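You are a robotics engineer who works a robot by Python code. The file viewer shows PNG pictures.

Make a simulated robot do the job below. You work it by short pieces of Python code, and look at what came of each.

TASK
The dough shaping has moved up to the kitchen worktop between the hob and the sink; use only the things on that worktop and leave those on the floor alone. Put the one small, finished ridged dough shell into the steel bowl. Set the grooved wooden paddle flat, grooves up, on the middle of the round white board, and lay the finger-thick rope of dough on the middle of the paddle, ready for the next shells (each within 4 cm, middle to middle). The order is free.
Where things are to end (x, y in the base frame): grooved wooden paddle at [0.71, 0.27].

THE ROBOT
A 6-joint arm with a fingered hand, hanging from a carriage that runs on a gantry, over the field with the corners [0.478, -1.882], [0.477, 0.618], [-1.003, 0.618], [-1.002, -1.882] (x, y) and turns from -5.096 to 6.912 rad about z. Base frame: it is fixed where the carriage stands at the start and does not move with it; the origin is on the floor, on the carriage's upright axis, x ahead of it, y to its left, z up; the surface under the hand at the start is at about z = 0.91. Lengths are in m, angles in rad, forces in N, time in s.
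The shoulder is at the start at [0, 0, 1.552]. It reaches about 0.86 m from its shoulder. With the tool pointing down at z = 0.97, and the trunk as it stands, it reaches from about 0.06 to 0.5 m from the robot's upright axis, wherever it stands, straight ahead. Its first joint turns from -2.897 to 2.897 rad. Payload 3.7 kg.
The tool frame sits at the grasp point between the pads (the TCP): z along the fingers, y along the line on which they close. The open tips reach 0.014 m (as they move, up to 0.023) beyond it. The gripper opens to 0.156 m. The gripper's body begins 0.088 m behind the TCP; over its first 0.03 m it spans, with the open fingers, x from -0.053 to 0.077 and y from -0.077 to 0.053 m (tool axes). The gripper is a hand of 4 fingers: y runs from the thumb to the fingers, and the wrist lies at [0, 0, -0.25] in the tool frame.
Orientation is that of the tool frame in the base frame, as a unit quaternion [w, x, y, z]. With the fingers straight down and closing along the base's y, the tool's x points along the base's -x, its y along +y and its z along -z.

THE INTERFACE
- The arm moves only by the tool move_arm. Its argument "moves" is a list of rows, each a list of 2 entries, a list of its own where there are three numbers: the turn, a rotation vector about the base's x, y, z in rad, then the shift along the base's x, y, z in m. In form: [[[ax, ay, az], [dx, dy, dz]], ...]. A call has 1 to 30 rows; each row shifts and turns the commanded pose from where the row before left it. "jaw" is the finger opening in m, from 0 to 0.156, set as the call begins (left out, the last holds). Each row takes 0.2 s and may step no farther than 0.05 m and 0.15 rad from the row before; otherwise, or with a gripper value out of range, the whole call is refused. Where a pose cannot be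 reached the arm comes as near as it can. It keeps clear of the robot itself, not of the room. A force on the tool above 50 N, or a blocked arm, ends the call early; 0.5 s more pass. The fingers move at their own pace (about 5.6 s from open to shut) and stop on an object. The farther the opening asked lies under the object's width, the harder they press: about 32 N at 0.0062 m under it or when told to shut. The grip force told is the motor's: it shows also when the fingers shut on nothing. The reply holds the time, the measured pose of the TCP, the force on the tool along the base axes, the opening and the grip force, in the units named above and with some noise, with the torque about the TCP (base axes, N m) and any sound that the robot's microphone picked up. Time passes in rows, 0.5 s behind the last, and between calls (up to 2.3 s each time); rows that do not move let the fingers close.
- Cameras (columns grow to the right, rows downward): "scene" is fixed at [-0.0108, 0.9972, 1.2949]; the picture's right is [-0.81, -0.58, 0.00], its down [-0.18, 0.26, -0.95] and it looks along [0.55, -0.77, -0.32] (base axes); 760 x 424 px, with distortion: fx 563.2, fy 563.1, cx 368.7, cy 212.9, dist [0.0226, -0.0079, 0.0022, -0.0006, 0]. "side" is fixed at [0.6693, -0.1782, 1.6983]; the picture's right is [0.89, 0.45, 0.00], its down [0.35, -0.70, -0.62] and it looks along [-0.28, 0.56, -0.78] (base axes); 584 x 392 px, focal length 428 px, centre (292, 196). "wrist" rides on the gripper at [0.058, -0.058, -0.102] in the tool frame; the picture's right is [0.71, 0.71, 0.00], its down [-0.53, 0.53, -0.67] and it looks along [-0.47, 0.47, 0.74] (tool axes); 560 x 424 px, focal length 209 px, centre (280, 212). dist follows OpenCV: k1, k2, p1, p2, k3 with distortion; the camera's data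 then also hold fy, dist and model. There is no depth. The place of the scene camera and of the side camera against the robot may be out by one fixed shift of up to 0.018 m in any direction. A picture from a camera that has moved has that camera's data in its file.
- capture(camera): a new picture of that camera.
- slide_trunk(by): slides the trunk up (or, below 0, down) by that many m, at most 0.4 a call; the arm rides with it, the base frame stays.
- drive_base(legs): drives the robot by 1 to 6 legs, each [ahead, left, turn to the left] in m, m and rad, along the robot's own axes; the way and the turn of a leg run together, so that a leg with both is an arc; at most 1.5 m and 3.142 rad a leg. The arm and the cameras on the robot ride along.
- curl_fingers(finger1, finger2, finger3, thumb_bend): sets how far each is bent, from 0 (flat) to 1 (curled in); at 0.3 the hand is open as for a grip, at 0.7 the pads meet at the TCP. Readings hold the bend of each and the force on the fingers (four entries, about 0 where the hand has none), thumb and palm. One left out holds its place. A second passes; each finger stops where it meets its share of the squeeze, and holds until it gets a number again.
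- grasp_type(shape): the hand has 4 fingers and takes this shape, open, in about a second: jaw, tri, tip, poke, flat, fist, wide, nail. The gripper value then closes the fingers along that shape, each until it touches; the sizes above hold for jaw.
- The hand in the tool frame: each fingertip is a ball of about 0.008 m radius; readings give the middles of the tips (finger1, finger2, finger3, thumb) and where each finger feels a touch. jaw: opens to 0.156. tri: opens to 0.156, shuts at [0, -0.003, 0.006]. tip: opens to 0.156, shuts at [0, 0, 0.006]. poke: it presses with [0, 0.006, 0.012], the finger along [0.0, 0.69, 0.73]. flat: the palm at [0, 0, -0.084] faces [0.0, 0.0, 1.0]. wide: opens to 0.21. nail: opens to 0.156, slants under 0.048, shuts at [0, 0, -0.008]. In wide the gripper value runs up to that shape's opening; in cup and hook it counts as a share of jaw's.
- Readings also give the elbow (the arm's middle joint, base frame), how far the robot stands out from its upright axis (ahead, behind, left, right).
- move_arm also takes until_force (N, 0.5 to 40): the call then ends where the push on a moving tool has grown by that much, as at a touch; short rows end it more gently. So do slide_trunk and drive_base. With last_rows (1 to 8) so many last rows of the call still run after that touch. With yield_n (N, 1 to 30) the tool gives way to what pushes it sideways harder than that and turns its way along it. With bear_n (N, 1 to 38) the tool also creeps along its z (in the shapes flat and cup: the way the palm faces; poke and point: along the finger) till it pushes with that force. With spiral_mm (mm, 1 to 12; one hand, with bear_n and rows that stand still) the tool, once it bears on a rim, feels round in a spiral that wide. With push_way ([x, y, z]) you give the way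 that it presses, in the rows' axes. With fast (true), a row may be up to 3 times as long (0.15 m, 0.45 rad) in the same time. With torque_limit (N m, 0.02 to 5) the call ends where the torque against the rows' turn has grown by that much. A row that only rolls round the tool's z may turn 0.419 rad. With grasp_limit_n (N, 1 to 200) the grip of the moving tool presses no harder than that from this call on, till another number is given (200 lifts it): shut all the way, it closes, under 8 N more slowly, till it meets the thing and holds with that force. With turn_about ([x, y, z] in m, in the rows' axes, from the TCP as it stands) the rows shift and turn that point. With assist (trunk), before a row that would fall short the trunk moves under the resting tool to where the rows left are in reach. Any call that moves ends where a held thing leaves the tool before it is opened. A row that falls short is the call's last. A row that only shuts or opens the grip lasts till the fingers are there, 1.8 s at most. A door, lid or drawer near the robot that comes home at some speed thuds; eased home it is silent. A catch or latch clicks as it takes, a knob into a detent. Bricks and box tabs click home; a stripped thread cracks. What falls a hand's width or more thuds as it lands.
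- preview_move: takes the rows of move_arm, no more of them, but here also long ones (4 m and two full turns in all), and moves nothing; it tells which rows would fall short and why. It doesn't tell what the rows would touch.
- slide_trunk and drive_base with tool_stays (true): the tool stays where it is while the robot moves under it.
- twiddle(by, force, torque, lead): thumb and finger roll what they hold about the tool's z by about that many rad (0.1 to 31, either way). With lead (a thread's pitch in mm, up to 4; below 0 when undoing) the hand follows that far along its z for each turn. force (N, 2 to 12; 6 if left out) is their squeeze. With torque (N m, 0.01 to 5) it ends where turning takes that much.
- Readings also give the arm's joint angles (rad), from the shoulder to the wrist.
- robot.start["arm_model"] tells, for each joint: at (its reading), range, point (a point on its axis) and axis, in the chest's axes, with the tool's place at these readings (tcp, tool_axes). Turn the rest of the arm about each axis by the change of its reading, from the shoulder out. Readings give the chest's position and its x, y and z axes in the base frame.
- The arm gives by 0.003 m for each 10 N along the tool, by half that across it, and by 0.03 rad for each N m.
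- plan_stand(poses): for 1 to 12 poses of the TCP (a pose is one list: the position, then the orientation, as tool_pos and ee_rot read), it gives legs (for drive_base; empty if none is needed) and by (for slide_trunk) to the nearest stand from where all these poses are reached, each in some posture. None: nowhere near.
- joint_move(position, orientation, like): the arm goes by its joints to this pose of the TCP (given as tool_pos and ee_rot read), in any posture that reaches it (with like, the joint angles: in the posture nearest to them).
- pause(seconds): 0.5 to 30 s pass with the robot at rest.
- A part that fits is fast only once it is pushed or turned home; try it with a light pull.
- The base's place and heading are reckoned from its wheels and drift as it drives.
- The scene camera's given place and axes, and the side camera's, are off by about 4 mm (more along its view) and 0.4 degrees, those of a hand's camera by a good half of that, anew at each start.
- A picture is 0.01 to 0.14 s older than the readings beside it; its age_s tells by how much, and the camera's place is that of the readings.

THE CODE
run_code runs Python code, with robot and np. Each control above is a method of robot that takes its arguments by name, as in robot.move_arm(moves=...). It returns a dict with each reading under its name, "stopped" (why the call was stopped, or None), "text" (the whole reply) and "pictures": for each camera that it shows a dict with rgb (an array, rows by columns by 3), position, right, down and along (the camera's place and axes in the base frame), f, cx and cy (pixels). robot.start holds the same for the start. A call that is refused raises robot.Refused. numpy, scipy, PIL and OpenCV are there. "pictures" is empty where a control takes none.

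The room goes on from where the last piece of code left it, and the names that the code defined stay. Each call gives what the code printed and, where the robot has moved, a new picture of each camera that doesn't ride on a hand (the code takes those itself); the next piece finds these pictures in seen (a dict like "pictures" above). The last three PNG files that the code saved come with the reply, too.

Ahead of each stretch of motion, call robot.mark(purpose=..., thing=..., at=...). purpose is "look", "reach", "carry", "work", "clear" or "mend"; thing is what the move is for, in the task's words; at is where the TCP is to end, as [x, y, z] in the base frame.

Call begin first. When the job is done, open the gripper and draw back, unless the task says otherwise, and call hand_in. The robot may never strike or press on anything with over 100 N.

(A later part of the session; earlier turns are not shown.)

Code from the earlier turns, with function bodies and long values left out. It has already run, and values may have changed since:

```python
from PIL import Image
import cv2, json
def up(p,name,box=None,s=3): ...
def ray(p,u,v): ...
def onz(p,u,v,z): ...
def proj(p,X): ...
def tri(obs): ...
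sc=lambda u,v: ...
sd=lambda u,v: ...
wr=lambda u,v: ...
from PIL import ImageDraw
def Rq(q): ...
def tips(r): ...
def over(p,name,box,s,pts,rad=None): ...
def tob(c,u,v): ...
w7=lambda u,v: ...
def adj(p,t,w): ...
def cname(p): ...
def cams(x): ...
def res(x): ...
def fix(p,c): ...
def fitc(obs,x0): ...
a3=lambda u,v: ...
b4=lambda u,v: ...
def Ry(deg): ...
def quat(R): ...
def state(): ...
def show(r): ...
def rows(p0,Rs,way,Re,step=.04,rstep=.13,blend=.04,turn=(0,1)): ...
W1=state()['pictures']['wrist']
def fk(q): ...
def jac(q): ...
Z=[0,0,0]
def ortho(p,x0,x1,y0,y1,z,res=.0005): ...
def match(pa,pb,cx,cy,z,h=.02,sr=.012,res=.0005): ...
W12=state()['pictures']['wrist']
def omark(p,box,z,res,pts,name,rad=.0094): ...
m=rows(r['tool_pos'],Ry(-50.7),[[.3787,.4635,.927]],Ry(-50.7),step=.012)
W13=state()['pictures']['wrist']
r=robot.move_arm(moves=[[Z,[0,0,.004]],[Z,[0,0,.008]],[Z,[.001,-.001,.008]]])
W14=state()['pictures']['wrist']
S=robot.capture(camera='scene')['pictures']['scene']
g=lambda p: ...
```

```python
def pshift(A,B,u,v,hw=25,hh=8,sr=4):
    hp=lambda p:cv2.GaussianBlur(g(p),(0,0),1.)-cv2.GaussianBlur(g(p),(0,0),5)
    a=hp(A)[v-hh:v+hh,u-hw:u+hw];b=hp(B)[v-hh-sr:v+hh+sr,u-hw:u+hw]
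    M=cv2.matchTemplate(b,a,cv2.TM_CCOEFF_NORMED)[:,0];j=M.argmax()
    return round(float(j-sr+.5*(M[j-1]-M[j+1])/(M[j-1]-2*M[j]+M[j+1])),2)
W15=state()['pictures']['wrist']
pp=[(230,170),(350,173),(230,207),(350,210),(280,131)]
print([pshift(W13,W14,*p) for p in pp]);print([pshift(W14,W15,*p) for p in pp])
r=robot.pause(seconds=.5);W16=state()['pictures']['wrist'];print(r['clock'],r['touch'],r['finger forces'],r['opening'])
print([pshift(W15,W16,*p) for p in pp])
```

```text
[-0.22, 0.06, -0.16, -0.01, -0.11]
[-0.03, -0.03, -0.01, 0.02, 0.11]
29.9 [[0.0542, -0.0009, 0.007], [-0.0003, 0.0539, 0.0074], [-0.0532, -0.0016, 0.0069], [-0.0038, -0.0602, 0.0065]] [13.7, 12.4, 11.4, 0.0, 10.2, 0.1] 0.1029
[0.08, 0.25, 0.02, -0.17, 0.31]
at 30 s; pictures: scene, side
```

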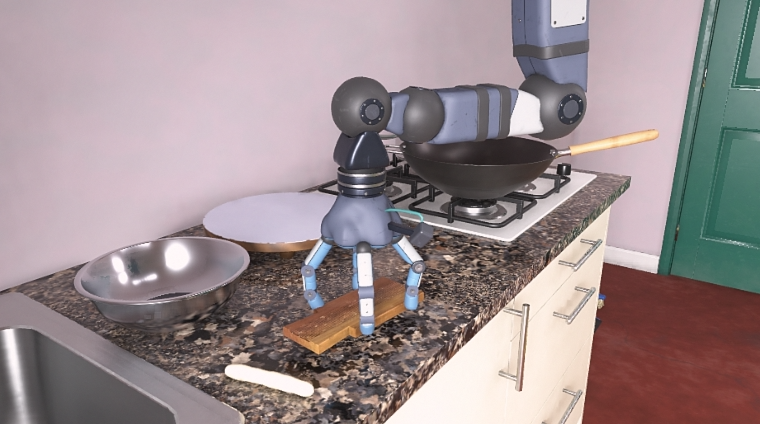

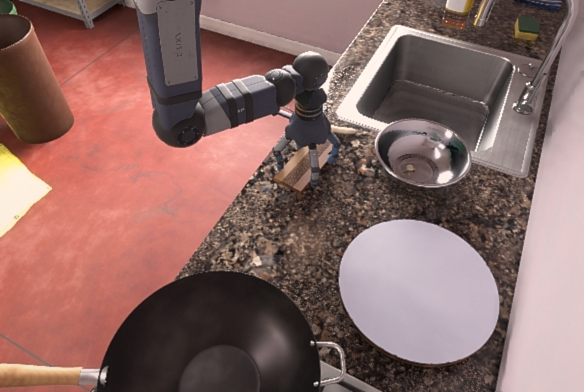

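```python
m=rows(r['tool_pos'],Ry(-50.7),[[.43,.375,.998],[.700,.258,.998],[.709,.256,.977]],Ry(-50.7),step=.038,blend=.04)
pv=robot.preview_move(moves=m)['text'];print(len(m),pv)
assert pv.startswith('every')
r=robot.move_arm(moves=m);print(r['text'])
W17=state()['pictures']['wrist']
if not r['stopped']:
    r=robot.move_arm(moves=[[Z,[0,0,-.002]]]*7,until_force=2.5);print(r['text'])
W18=state()['pictures']['wrist'];r18=r
print([pshift(W16,W18,*p) for p in pp])
up(W18,'a.png',None,2)
S=robot.capture(camera='scene')['pictures']['scene']
up(S,'b.png',(190,150,380,270),5)
```

```text
14 every row is in reach
fingertips at the last pose, as now bent (base frame): [[0.669, 0.299, 0.972], [0.754, 0.289, 0.971], [0.745, 0.213, 0.971], [0.659, 0.216, 0.971]]
clock: 33.0
tool_pos: [0.709, 0.2557, 0.9786]
ee_rot: [0.002, 0.43, 0.903, 0.001]
ft_force: [-0.3, 0.5, -1.2]
moment: [0.01, 0.02, -0.01]
opening: 0.1029
grasp_force: 11.9
shape: jaw
bend: [0.45, 0.45, 0.45, 0.43]
finger forces: [13.5, 12.6, 11.3, 0.1, 10.2, 0.0]
fingertips: [[0.0581, -0.0032, 0.0059], [-0.0043, 0.0565, 0.0065], [-0.0577, 0.0019, 0.0073], [-0.0005, -0.0625, 0.007]]
touch: [[0.0545, 0.0, 0.0063], [0.0001, 0.0538, 0.0065], [-0.0534, -0.0007, 0.0072], [-0.0041, -0.0599, 0.006]]
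joint angles: [0.168, 0.443, 0.0, 1.243, -0.01, -1.682, -0.74]
elbow: [0.4383, 0.2727, 1.2329]
joints allow a turn about the tool's z of: [3.84, -2.269]
trunk travel left (down, up): [-0.591, 0.088]
robot x, y, heading: [0.2642, 0.2829, 0.098]
stands out: [0.515, 0.094, 0.094, 0.148]
chest position: [0.2614, 0.2857, 1.5245]
chest axes: [[0.9951, 0.0988, 0.0], [-0.0988, 0.9951, 0.0], [0.0, 0.0, 1.0]]
clock: 35.0
tool_pos: [0.7081, 0.2562, 0.9677]
ee_rot: [0.003, 0.43, 0.903, 0.001]
ft_force: [-1.0, 0.2, 1.2]
moment: [0.04, -0.01, 0.02]
opening: 0.1029
grasp_force: 12.0
shape: jaw
bend: [0.45, 0.45, 0.45, 0.43]
finger forces: [13.8, 12.4, 11.2, 0.0, 10.4, 0.1]
fingertips: [[0.0581, -0.0032, 0.0059], [-0.0043, 0.0565, 0.0065], [-0.0577, 0.0019, 0.0073], [-0.0005, -0.0625, 0.007]]
touch: [[0.0538, 0.0, 0.0068], [-0.0003, 0.0534, 0.0076], [-0.0528, -0.0004, 0.007], [-0.0031, -0.0605, 0.0059]]
joint angles: [0.168, 0.442, 0.0, 1.204, -0.012, -1.641, -0.737]
elbow: [0.4377, 0.2769, 1.233]
joints allow a turn about the tool's z of: [3.84, -2.443]
trunk travel left (down, up): [-0.591, 0.088]
robot x, y, heading: [0.2642, 0.2829, 0.098]
stands out: [0.515, 0.094, 0.094, 0.148]
chest position: [0.2614, 0.2857, 1.5244]
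chest axes: [[0.9951, 0.0988, 0.0], [-0.0988, 0.9951, 0.0], [0.0, 0.0, 1.0]]
stopped in row 7: the force on the tool changed by as much as was asked; the commanded pose now lies on the row's line, as far along as the tool got
[0.0, 0.17, -0.07, -0.63, 0.42]
at 35 s; pictures: scene, side, a.png, b.png
```

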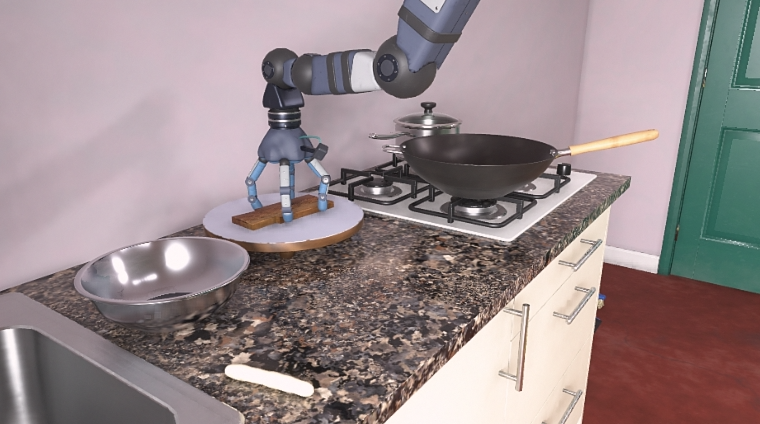

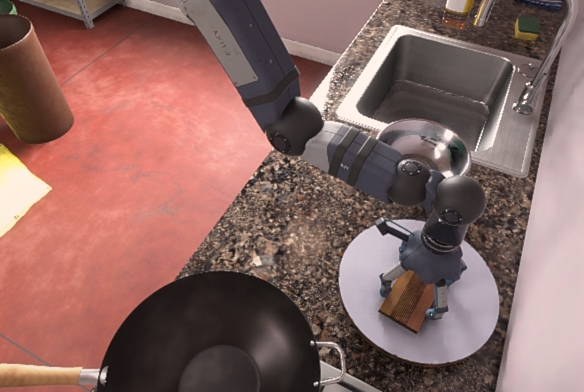

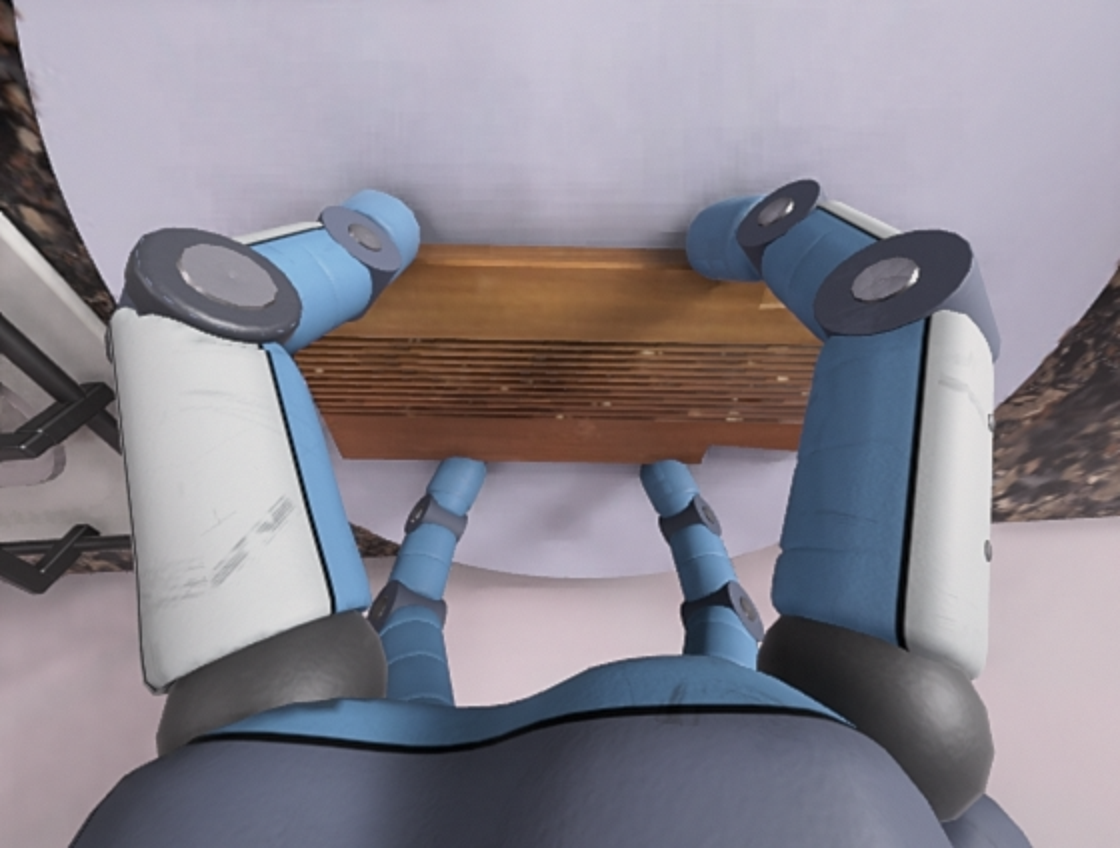

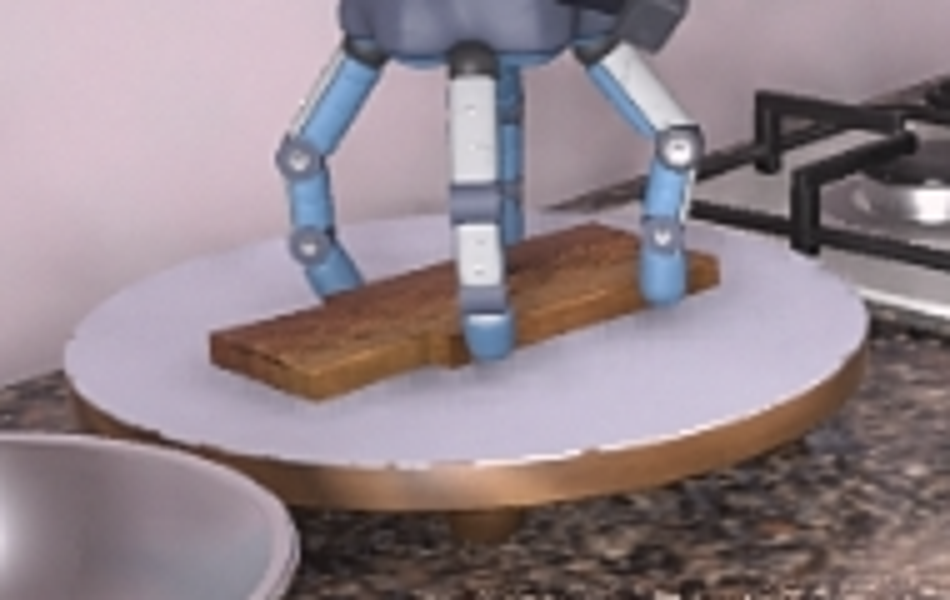

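```python
robot.mark(purpose='clear',thing='grooved wooden paddle',at=[.704,.259,1.003])
r=robot.move_arm(moves=[[Z,Z]]*3+[[Z,[0,0,.008]],[Z,[0,0,.015]],[Z,[-.004,.003,.012]]],jaw=.132);print(r['tool_pos'],r['opening'],r['finger forces'],r['stopped'])
W19=state()['pictures']['wrist']
assert not r['stopped'] and max(r['finger forces'])<1
robot.mark(purpose='reach',thing='rope of dough',at=[.384,.631,.926])
m=rows(r['tool_pos'],Ry(-50.7),[[.50,.42,1.006],[.388,.622,.995],[.384,.631,.957]],Ry(-30.2),step=.046,blend=.06)
pv=robot.preview_move(moves=m)['text'];print(len(m),pv)
assert pv.startswith('every')
r=robot.move_arm(moves=m,jaw=.056);print(r['text'])
W20=state()['pictures']['wrist'];r20=r
up(W19,'a.png',None,2);up(W20,'b.png',None,2)
omark(W20,(.31,.46,.58,.68),.919,.00015,list(tips(r))+[r['tool_pos']],'c.png')
```

```text
[0.7027, 0.2601, 1.0015] 0.1317 [0.1, 0.0, 0.1, 0.0, 0.0, 0.0] None
14 every row is in reach
fingertips at the last pose, as now bent (base frame): [[0.321, 0.667, 0.952], [0.422, 0.694, 0.952], [0.449, 0.592, 0.953], [0.347, 0.566, 0.952]]
clock: 41.1
tool_pos: [0.3844, 0.6281, 0.9575]
ee_rot: [0.003, 0.262, 0.965, 0.001]
ft_force: [0.2, -0.5, -0.7]
moment: [0.01, 0.0, 0.01]
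opening: 0.0567
grasp_force: 0.1
shape: jaw
bend: [0.56, 0.56, 0.56, 0.55]
finger forces: [0.0, 0.0, 0.0, 0.0, 0.1, 0.0]
fingertips: [[0.0365, -0.0002, 0.0058], [0.0001, 0.036, 0.0051], [-0.0348, 0.0004, 0.0055], [-0.0005, -0.0361, 0.0058]]
joint angles: [-1.127, 0.182, 0.0, 1.56, -0.033, -1.744, 0.222]
elbow: [0.2937, 0.3773, 1.1951]
joints allow a turn about the tool's z of: [2.793, -3.142]
trunk travel left (down, up): [-0.591, 0.088]
robot x, y, heading: [0.2642, 0.2829, 0.098]
stands out: [0.289, 0.094, 0.395, 0.094]
chest position: [0.2614, 0.2856, 1.5245]
chest axes: [[0.9951, 0.0988, 0.0], [-0.0988, 0.9951, -0.0001], [0.0, 0.0001, 1.0]]
at 41 s; pictures: scene, side, a.png, b.png, c.png
```

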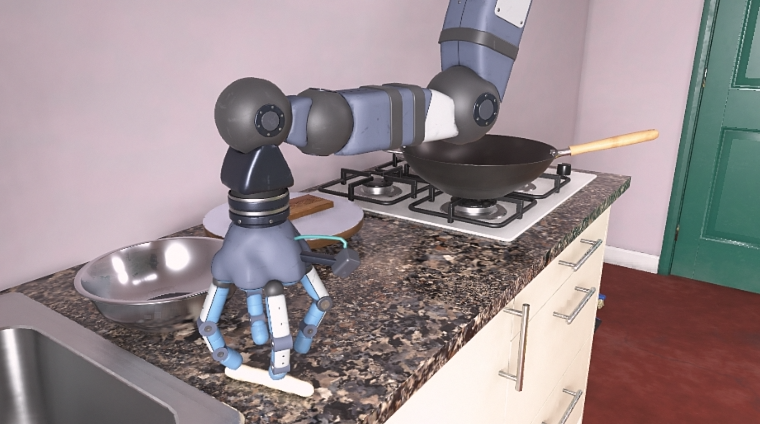

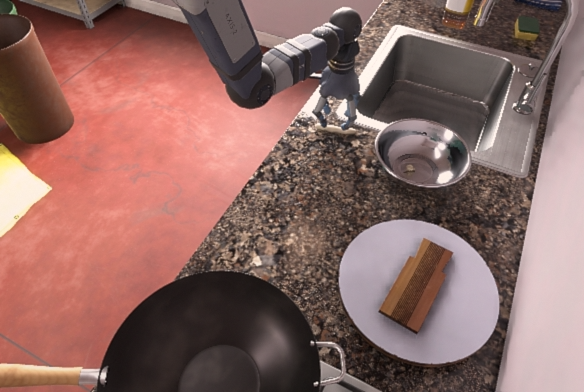

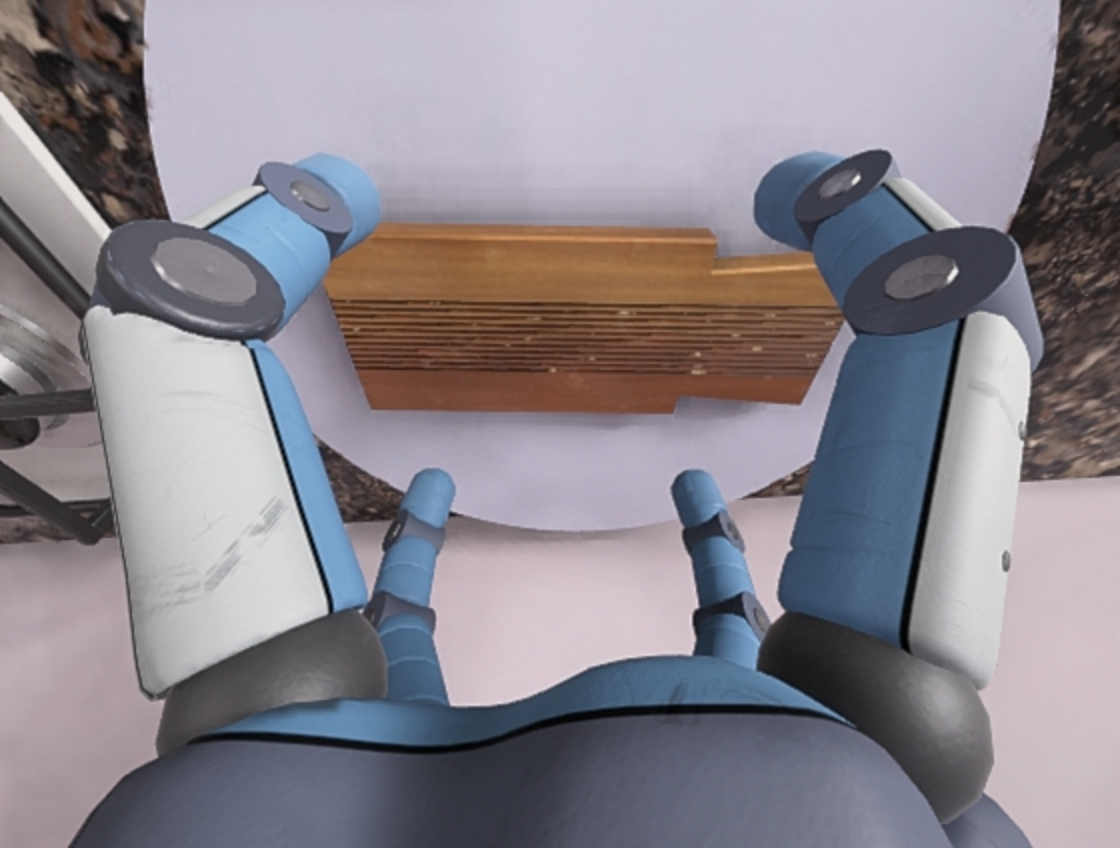

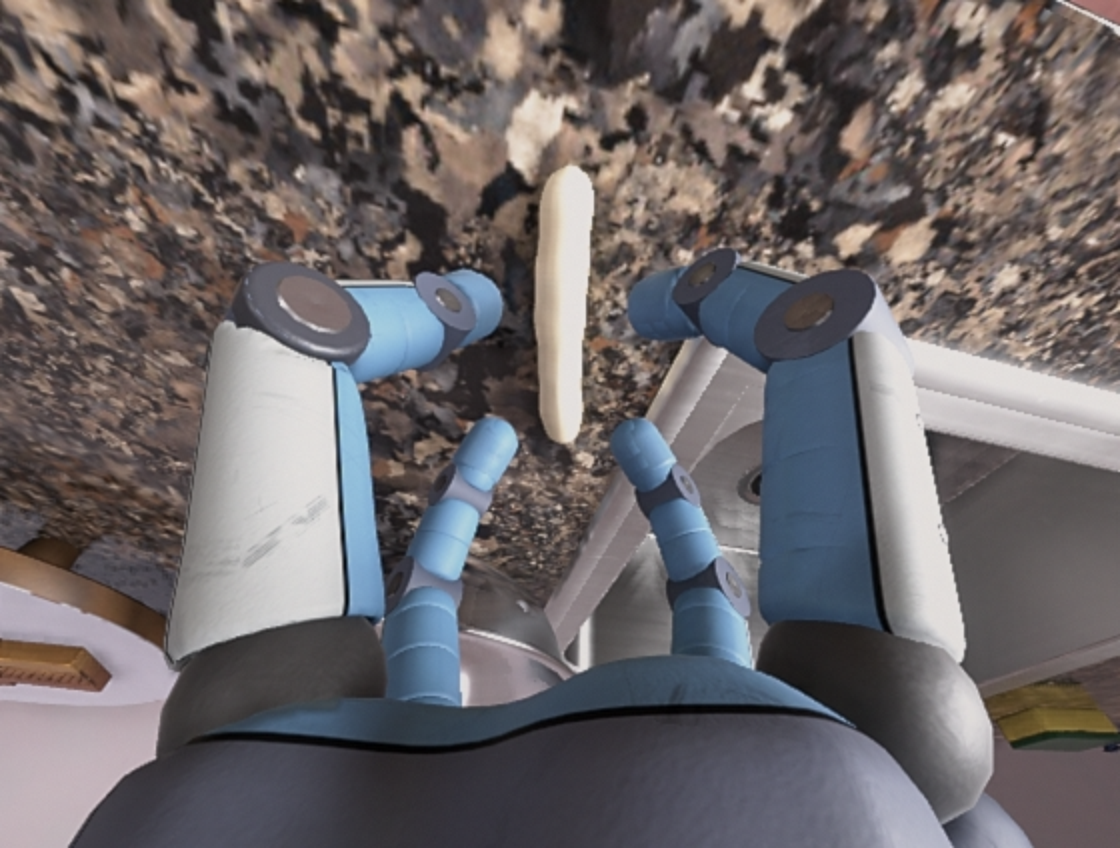

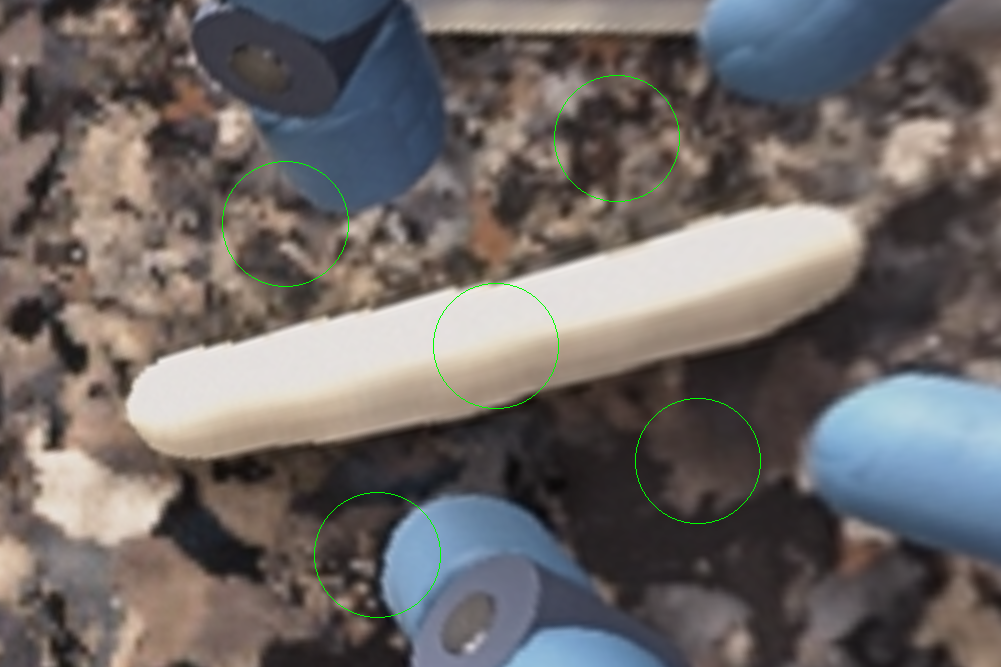

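```python
m=rows(r['tool_pos'],Ry(-30.2),[[.3840,.6285,.9252]],Ry(-30.2),step=.012)
r=robot.move_arm(moves=m);print(r['tool_pos'],r['ft_force'],r['finger forces'],r['stopped'])
W21=state()['pictures']['wrist']
dz=float(np.clip(.9258-r['tool_pos'][2],-.0015,.001))
r=robot.move_arm(moves=[[Z,[0,0,dz]]]+[[Z,Z]]*3,jaw=.026,grasp_limit_n=3);print(r['text'])
W22=state()['pictures']['wrist'];r22=r
up(W21,'a.png',(190,90,380,260),5);up(W22,'b.png',(190,90,380,260),5)
S=robot.capture(camera='scene')['pictures']['scene']
up(S,'c.png',(200,320,340,420),7)
```

```text
[0.3842, 0.6305, 0.9281] [-0.1, 0.9, 0.3] [0.0, 0.0, 0.1, 0.0, 0.0, 0.0] None
clock: 43.5
tool_pos: [0.3846, 0.6311, 0.9247]
ee_rot: [0.003, 0.262, 0.965, 0.001]
ft_force: [-0.4, -0.1, 1.0]
mean force: [-0.35, -0.22, 1.38]
moment: [0.01, -0.03, -0.01]
opening: 0.0348
grasp_force: 2.2
shape: jaw
bend: [0.64, 0.64, 0.64, 0.62]
finger forces: [0.0, 0.0, 0.0, 0.0, 0.0, 0.0]
fingertips: [[0.0209, -0.0003, 0.004], [0.0004, 0.0215, 0.0041], [-0.022, 0.0002, 0.0036], [-0.0006, -0.0224, 0.005]]
joint angles: [-1.115, 0.19, 0.0, 1.428, -0.103, -1.616, 0.279]
elbow: [0.2957, 0.378, 1.1988]
joints allow a turn about the tool's z of: [2.793, -3.491]
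trunk travel left (down, up): [-0.591, 0.088]
robot x, y, heading: [0.2642, 0.2829, 0.098]
stands out: [0.289, 0.094, 0.39, 0.094]
chest position: [0.2614, 0.2857, 1.5244]
chest axes: [[0.9951, 0.0988, 0.0], [-0.0988, 0.9951, 0.0], [0.0, 0.0, 1.0]]
at 43 s; pictures: scene, side, a.png, b.png, c.png
```

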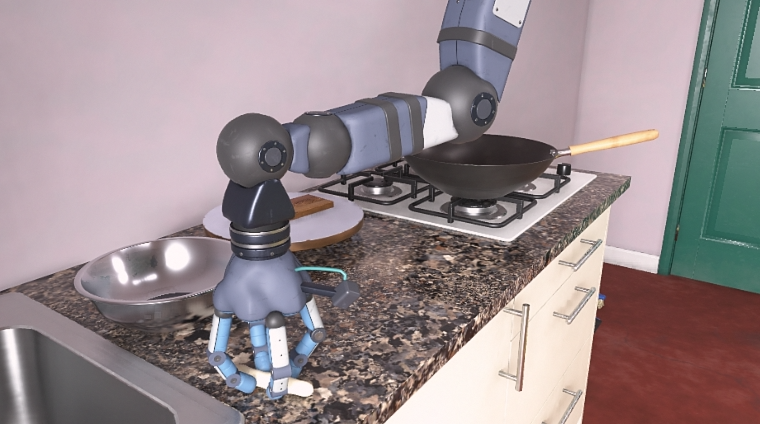

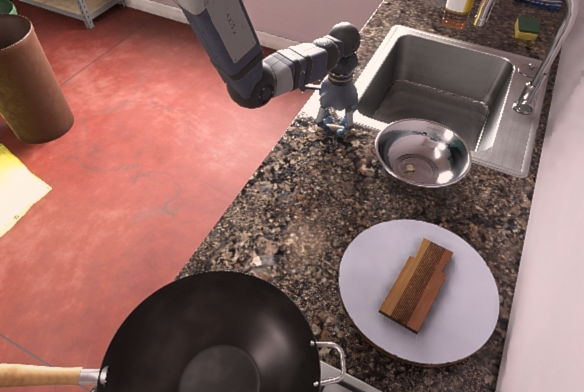

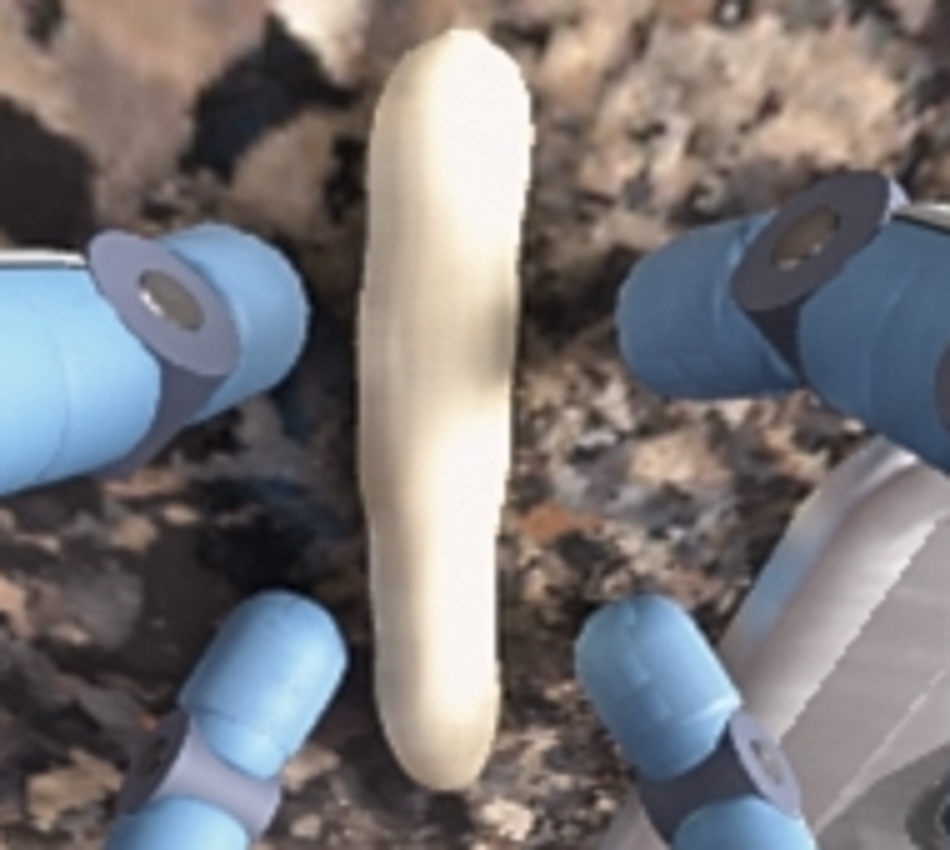

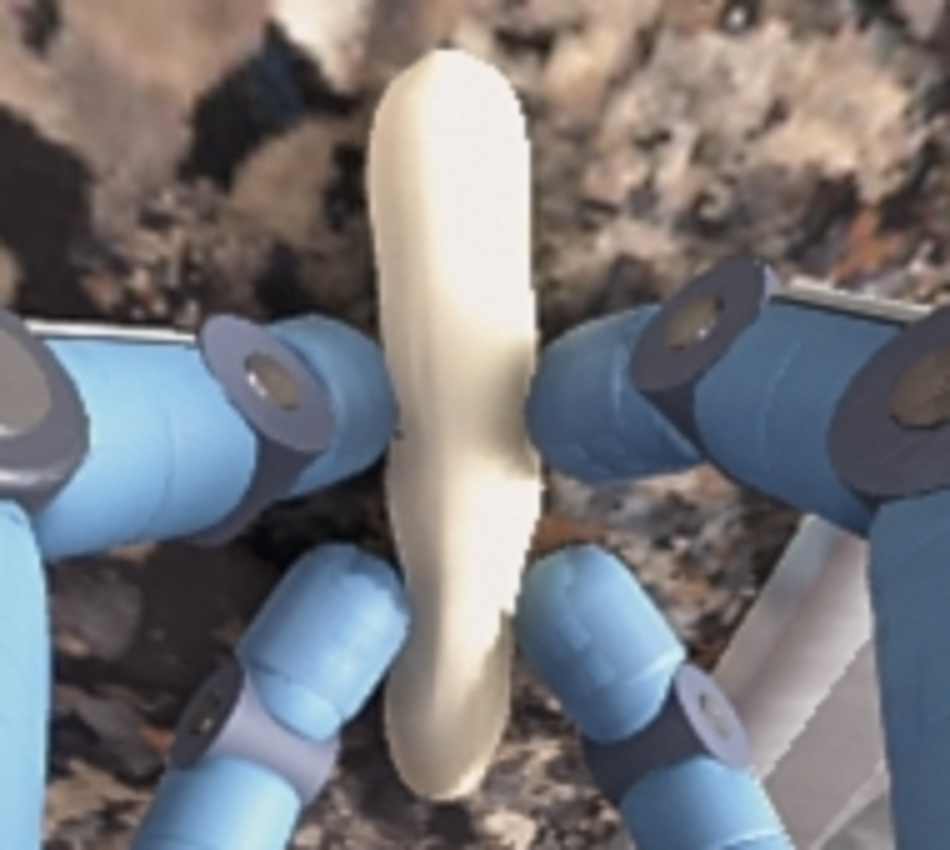

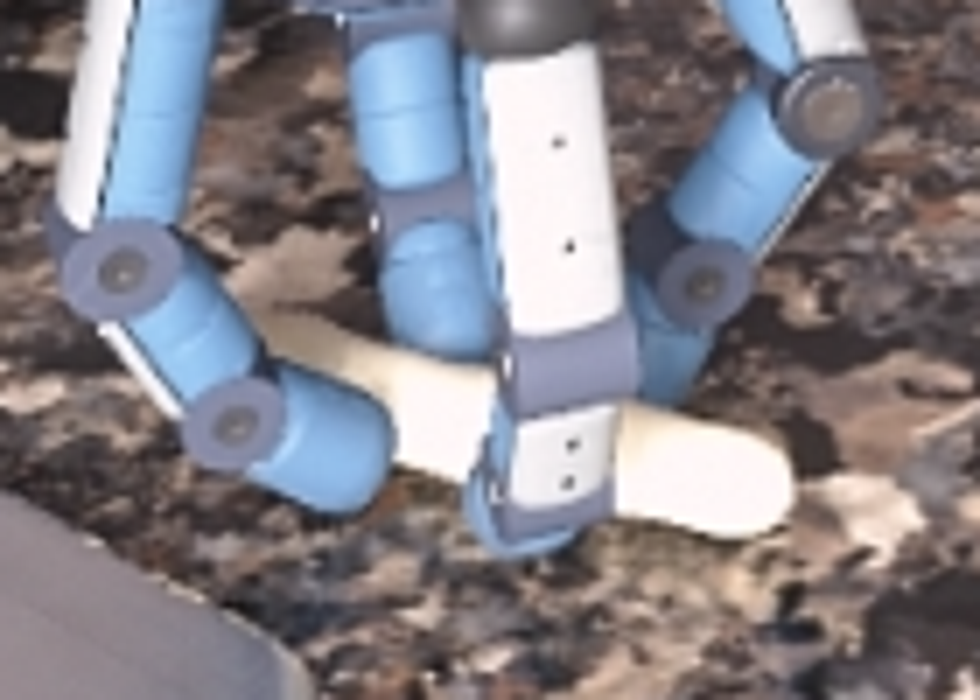

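```python
pc=[onz(W19,u/2-.5,v/2-.5,.962) for u,v in[(371,409),(673,414),(802,405)]];print(pc)
u_=(pc[1]-pc[0]);u_/=np.linalg.norm(u_);n_=np.array([-u_[1],u_[0],0]);L=(pc[2]-pc[0])@u_
PC=pc[0]+u_*L/2+n_*.037;print(L,PC,np.degrees(np.arctan2(u_[1],u_[0])))
robot.mark(purpose='carry',thing='rope of dough',at=[float(PC[0]),float(PC[1]),.979])
r=robot.move_arm(moves=[[Z,[0,0,.003]],[Z,[0,0,.006]],[Z,[0,0,.007]],[Z,[0,0,.005]]]);print(r['text'])
W23=state()['pictures']['wrist'];r23=r
up(W23,'b.png',(190,90,380,260),5)
S=robot.capture(camera='scene')['pictures']['scene']
up(S,'c.png',(200,320,340,420),7)
```

```text
[array([0.7313, 0.1718, 0.962 ]), array([0.7482, 0.3049, 0.962 ]), array([0.7488, 0.3607, 0.962 ])]
0.18963405650449103 [0.7065 0.2705 0.962 ] 82.78550300971793
clock: 44.5
tool_pos: [0.3843, 0.6303, 0.9441]
ee_rot: [0.003, 0.262, 0.965, 0.002]
ft_force: [0.3, 0.6, -0.1]
moment: [0.0, 0.02, -0.02]
opening: 0.0345
grasp_force: 2.7
shape: jaw
bend: [0.64, 0.64, 0.64, 0.62]
finger forces: [0.0, 0.0, 0.0, 0.0, 0.0, 0.1]
fingertips: [[0.0209, -0.0003, 0.004], [-0.0001, 0.0211, 0.0042], [-0.0208, -0.0003, 0.0038], [-0.0006, -0.0224, 0.005]]
joint angles: [-1.127, 0.183, 0.0, 1.515, -0.04, -1.695, 0.227]
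elbow: [0.2979, 0.3792, 1.1962]
joints allow a turn about the tool's z of: [2.793, -3.316]
trunk travel left (down, up): [-0.591, 0.088]
robot x, y, heading: [0.2642, 0.2829, 0.098]
stands out: [0.289, 0.094, 0.388, 0.094]
chest position: [0.2614, 0.2857, 1.5244]
chest axes: [[0.9951, 0.0988, 0.0], [-0.0988, 0.9951, 0.0], [0.0, 0.0, 1.0]]
at 45 s; pictures: scene, side, b.png, c.png
```

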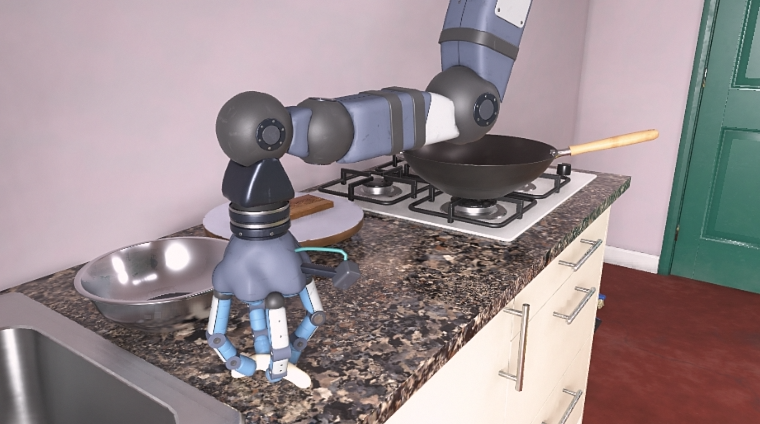

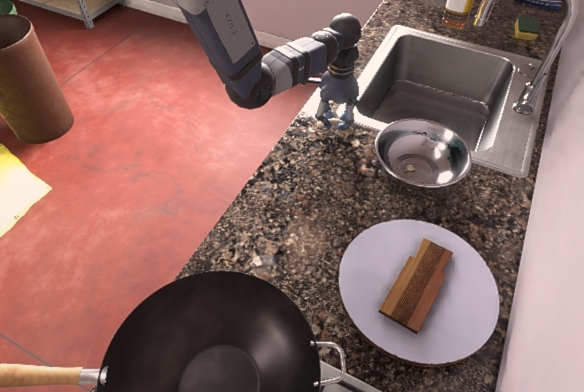

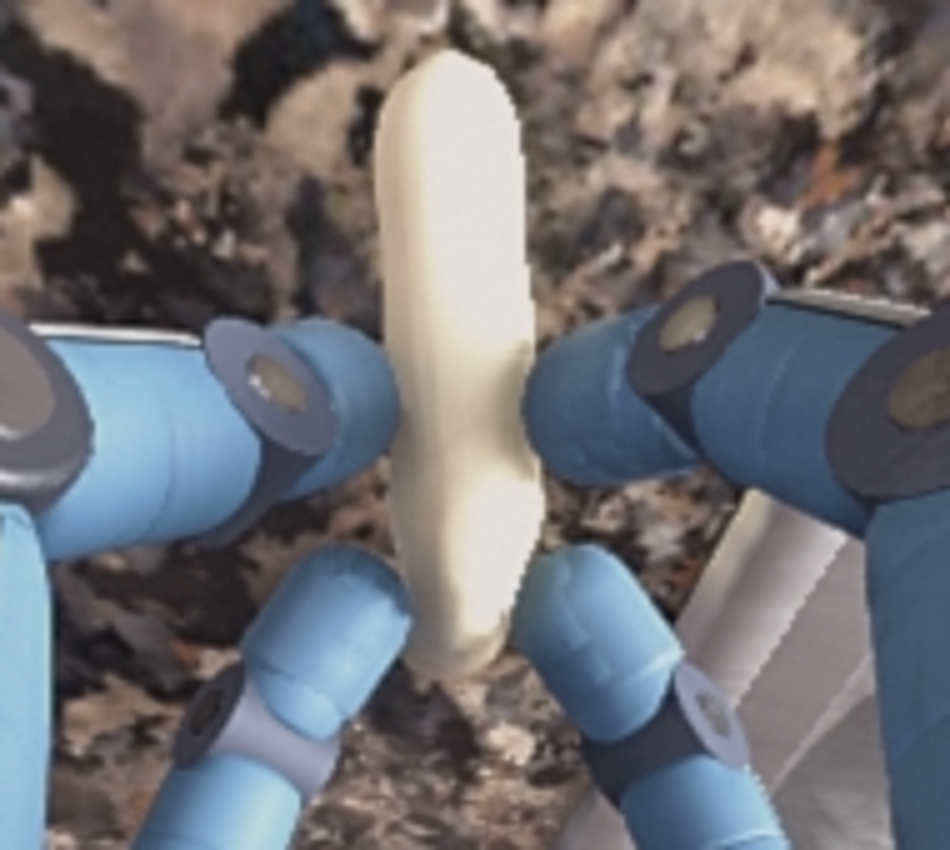

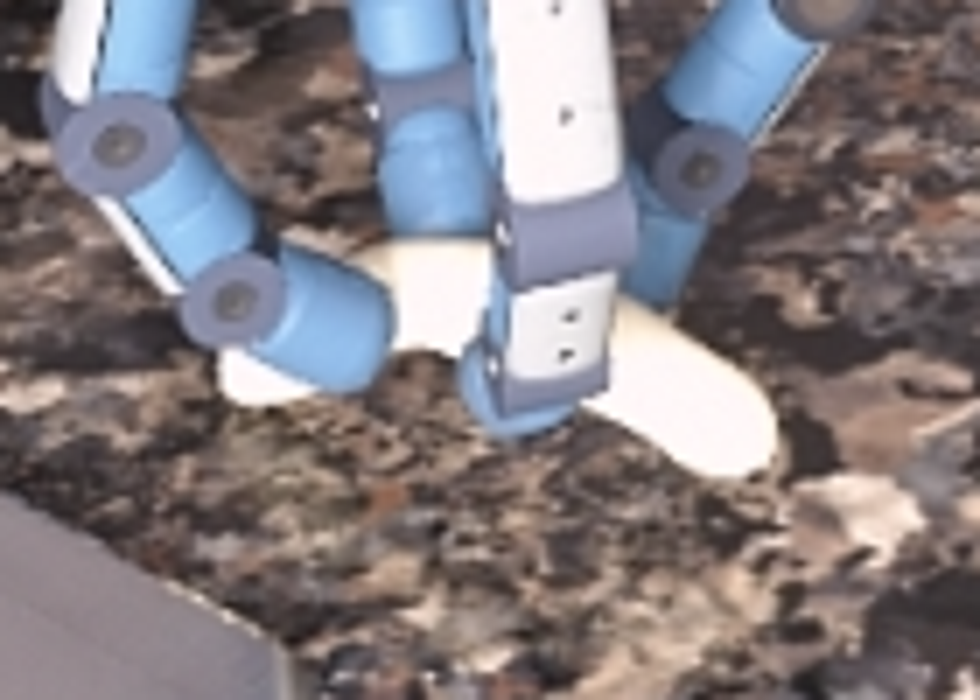

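```python
m=rows(r['tool_pos'],Ry(-30.2),[[.39,.605,.985],[.50,.40,1.006],[.66,.29,1.03],[.7065,.2705,1.022]],Ry(37.8),step=.04,blend=.05,turn=(.1,.95))
pv=robot.preview_move(moves=m)['text'];print(len(m),pv)
assert pv.startswith('every')
r=robot.move_arm(moves=m);print(r['text'])
W24=state()['pictures']['wrist'];r24=r
up(W24,'a.png',None,2)
S=robot.capture(camera='scene')['pictures']['scene']
up(S,'b.png',(220,150,350,240),8)
S2=robot.capture(camera='side')['pictures']['side']
up(S2,'c.png',(360,220,480,340),8)
```

```text
16 every row is in reach
fingertips at the last pose, as now bent (base frame): [[0.69, 0.258, 1.019], [0.694, 0.287, 1.019], [0.723, 0.283, 1.019], [0.72, 0.253, 1.018]]
clock: 48.2
tool_pos: [0.7063, 0.2703, 1.0239]
ee_rot: [0.002, -0.323, 0.946, 0.003]
ft_force: [-1.0, 0.4, 0.3]
moment: [0.02, 0.0, 0.0]
opening: 0.0342
grasp_force: 3.5
shape: jaw
bend: [0.64, 0.64, 0.64, 0.62]
finger forces: [0.0, 0.0, 0.1, 0.1, 0.0, 0.1]
fingertips: [[0.0209, -0.0003, 0.004], [-0.0001, 0.0211, 0.0042], [-0.0208, -0.0003, 0.0038], [-0.0006, -0.0224, 0.005]]
joint angles: [0.134, 0.449, 0.0, 1.403, 0.024, -1.852, -2.288]
elbow: [0.4436, 0.2796, 1.2365]
joints allow a turn about the tool's z of: [5.236, -0.698]
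trunk travel left (down, up): [-0.591, 0.088]
robot x, y, heading: [0.2642, 0.2829, 0.098]
stands out: [0.5, 0.094, 0.094, 0.171]
chest position: [0.2613, 0.2857, 1.5244]
chest axes: [[0.9951, 0.0988, -0.0001], [-0.0988, 0.9951, 0.0], [0.0001, 0.0, 1.0]]
at 48 s; pictures: scene, side, a.png, b.png, c.png
```

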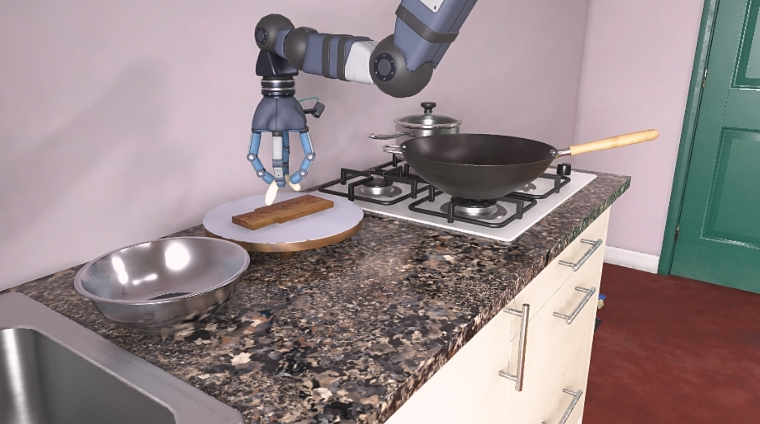

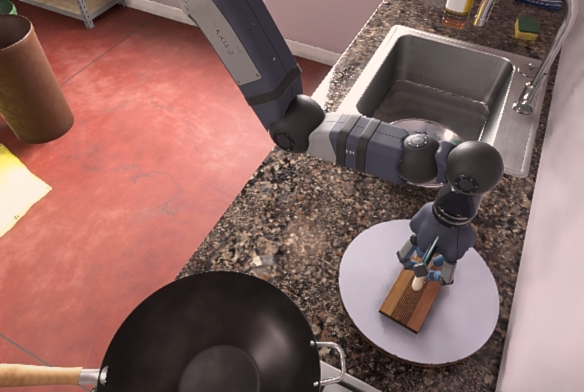

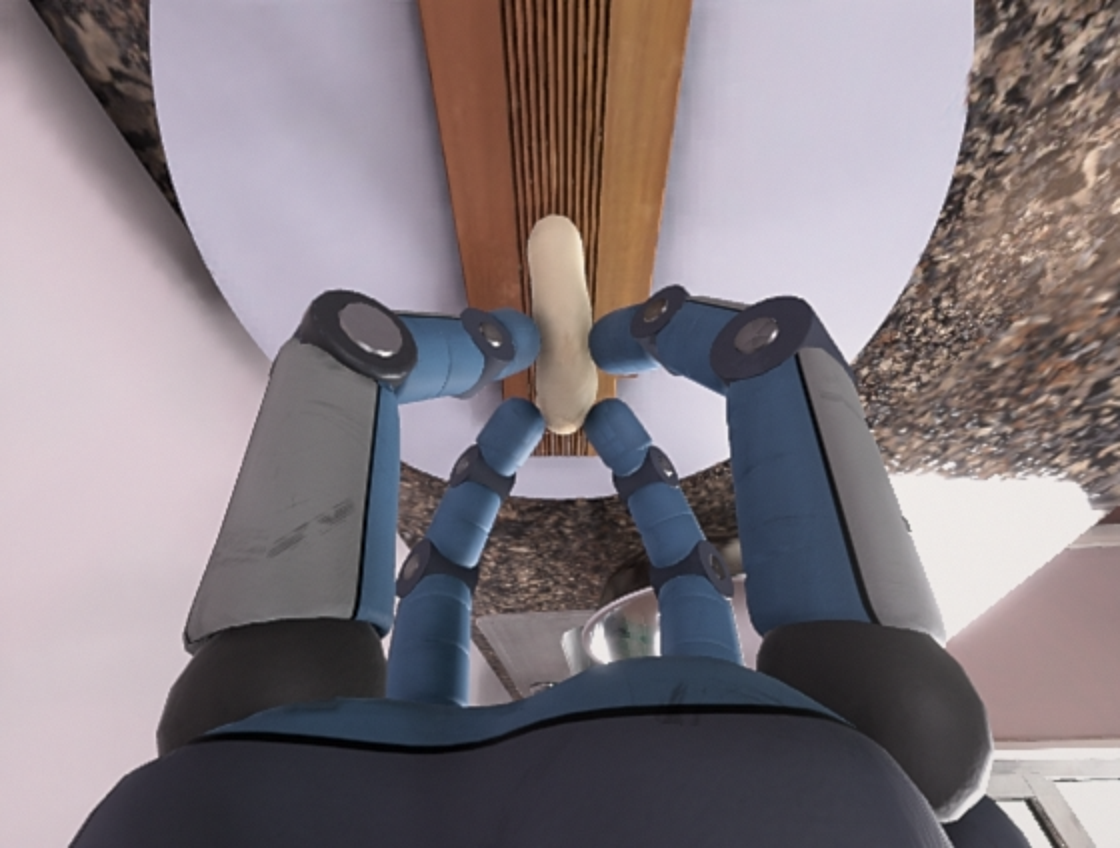

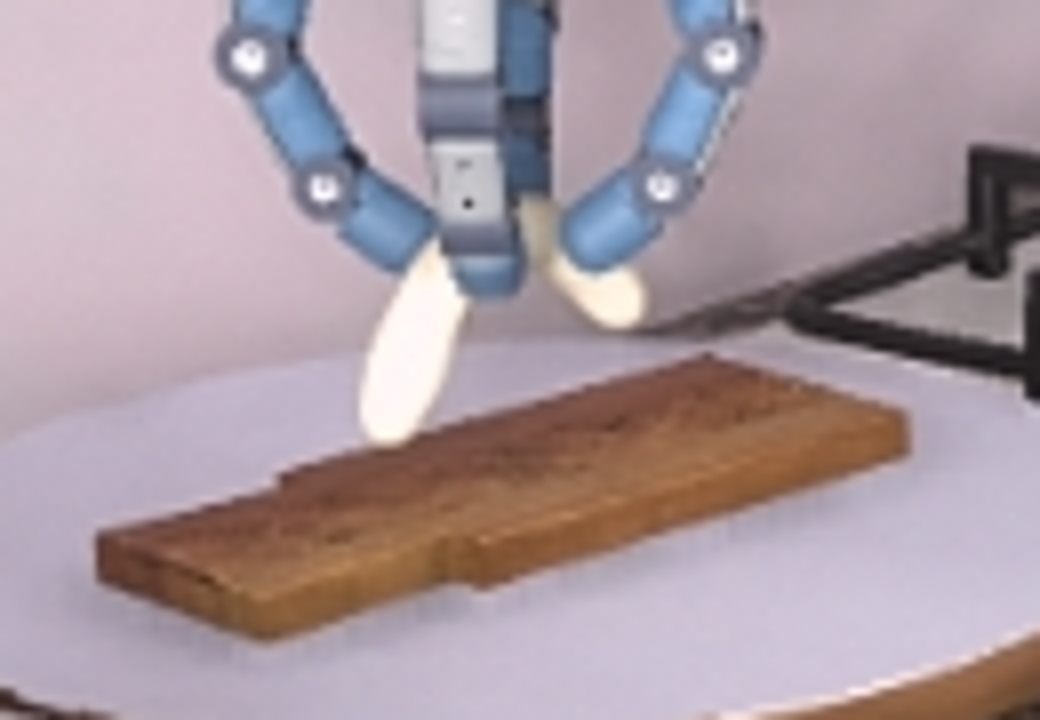

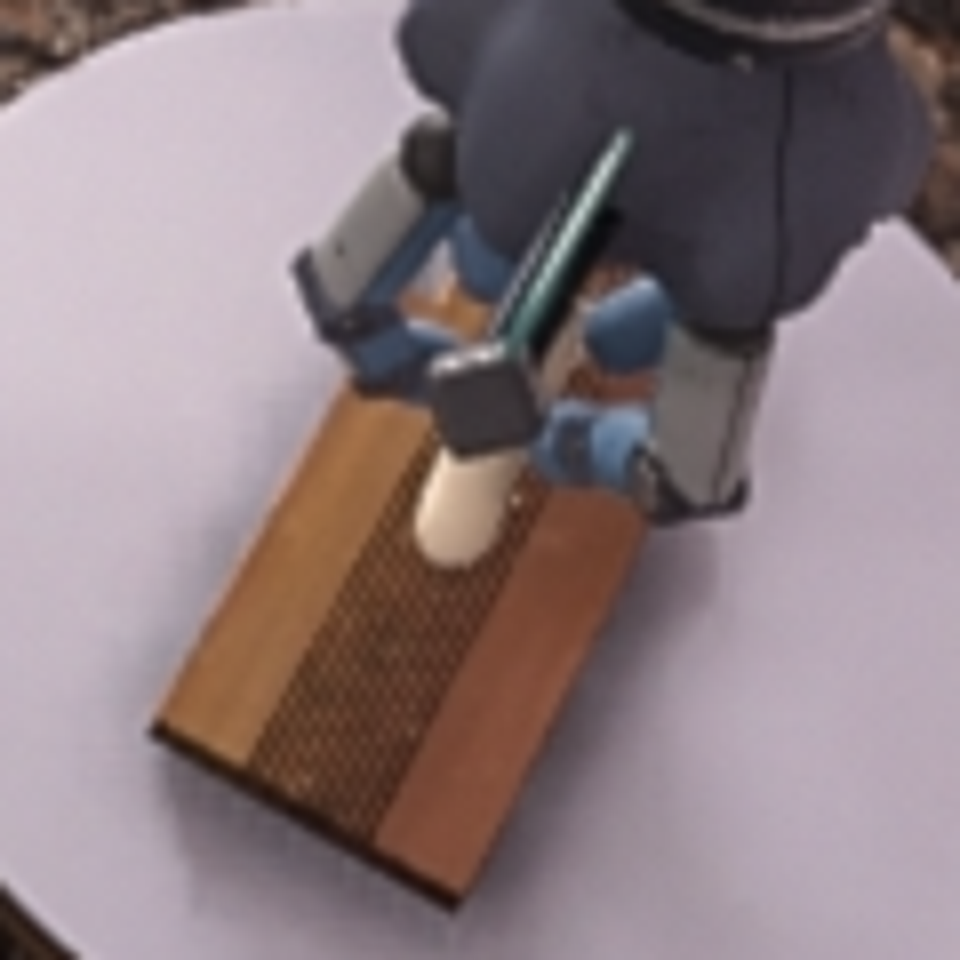

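```python
c0=np.array([.7063,.2703,0]);zz=lambda s,z:c0+u_*s+[0,0,z]
m=rows(r['tool_pos'],Ry(37.8),[zz(.007,1.008),zz(-.011,.995),zz(-.011,.977)],Ry(37.8),step=.009,blend=.005)
r=robot.move_arm(moves=m);print(len(m),r['text'])
W25=state()['pictures']['wrist'];r25=r
up(W25,'a.png',(190,90,380,260),5)
S=robot.capture(camera='scene')['pictures']['scene']
up(S,'b.png',(220,150,350,240),8)
```

```text
9 clock: 50.4
tool_pos: [0.7045, 0.2597, 0.9765]
ee_rot: [0.002, -0.323, 0.946, 0.003]
ft_force: [-0.5, -0.1, 0.2]
moment: [-0.01, -0.01, -0.02]
opening: 0.0339
grasp_force: 2.9
shape: jaw
bend: [0.64, 0.64, 0.64, 0.62]
finger forces: [0.1, 0.1, 0.1, 0.1, 0.0, 0.0]
fingertips: [[0.0209, -0.0003, 0.004], [-0.0001, 0.0211, 0.0042], [-0.0208, -0.0003, 0.0038], [0.0006, -0.0208, 0.0045]]
joint angles: [0.152, 0.435, 0.0, 1.253, 0.056, -1.686, -2.337]
elbow: [0.4357, 0.2759, 1.2308]
joints allow a turn about the tool's z of: [5.411, -0.698]
trunk travel left (down, up): [-0.591, 0.088]
robot x, y, heading: [0.2642, 0.2829, 0.098]
stands out: [0.498, 0.094, 0.094, 0.181]
chest position: [0.2614, 0.2857, 1.5245]
chest axes: [[0.9951, 0.0988, 0.0], [-0.0988, 0.9951, 0.0], [0.0, 0.0, 1.0]]
at 50 s; pictures: scene, side, a.png, b.png
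```

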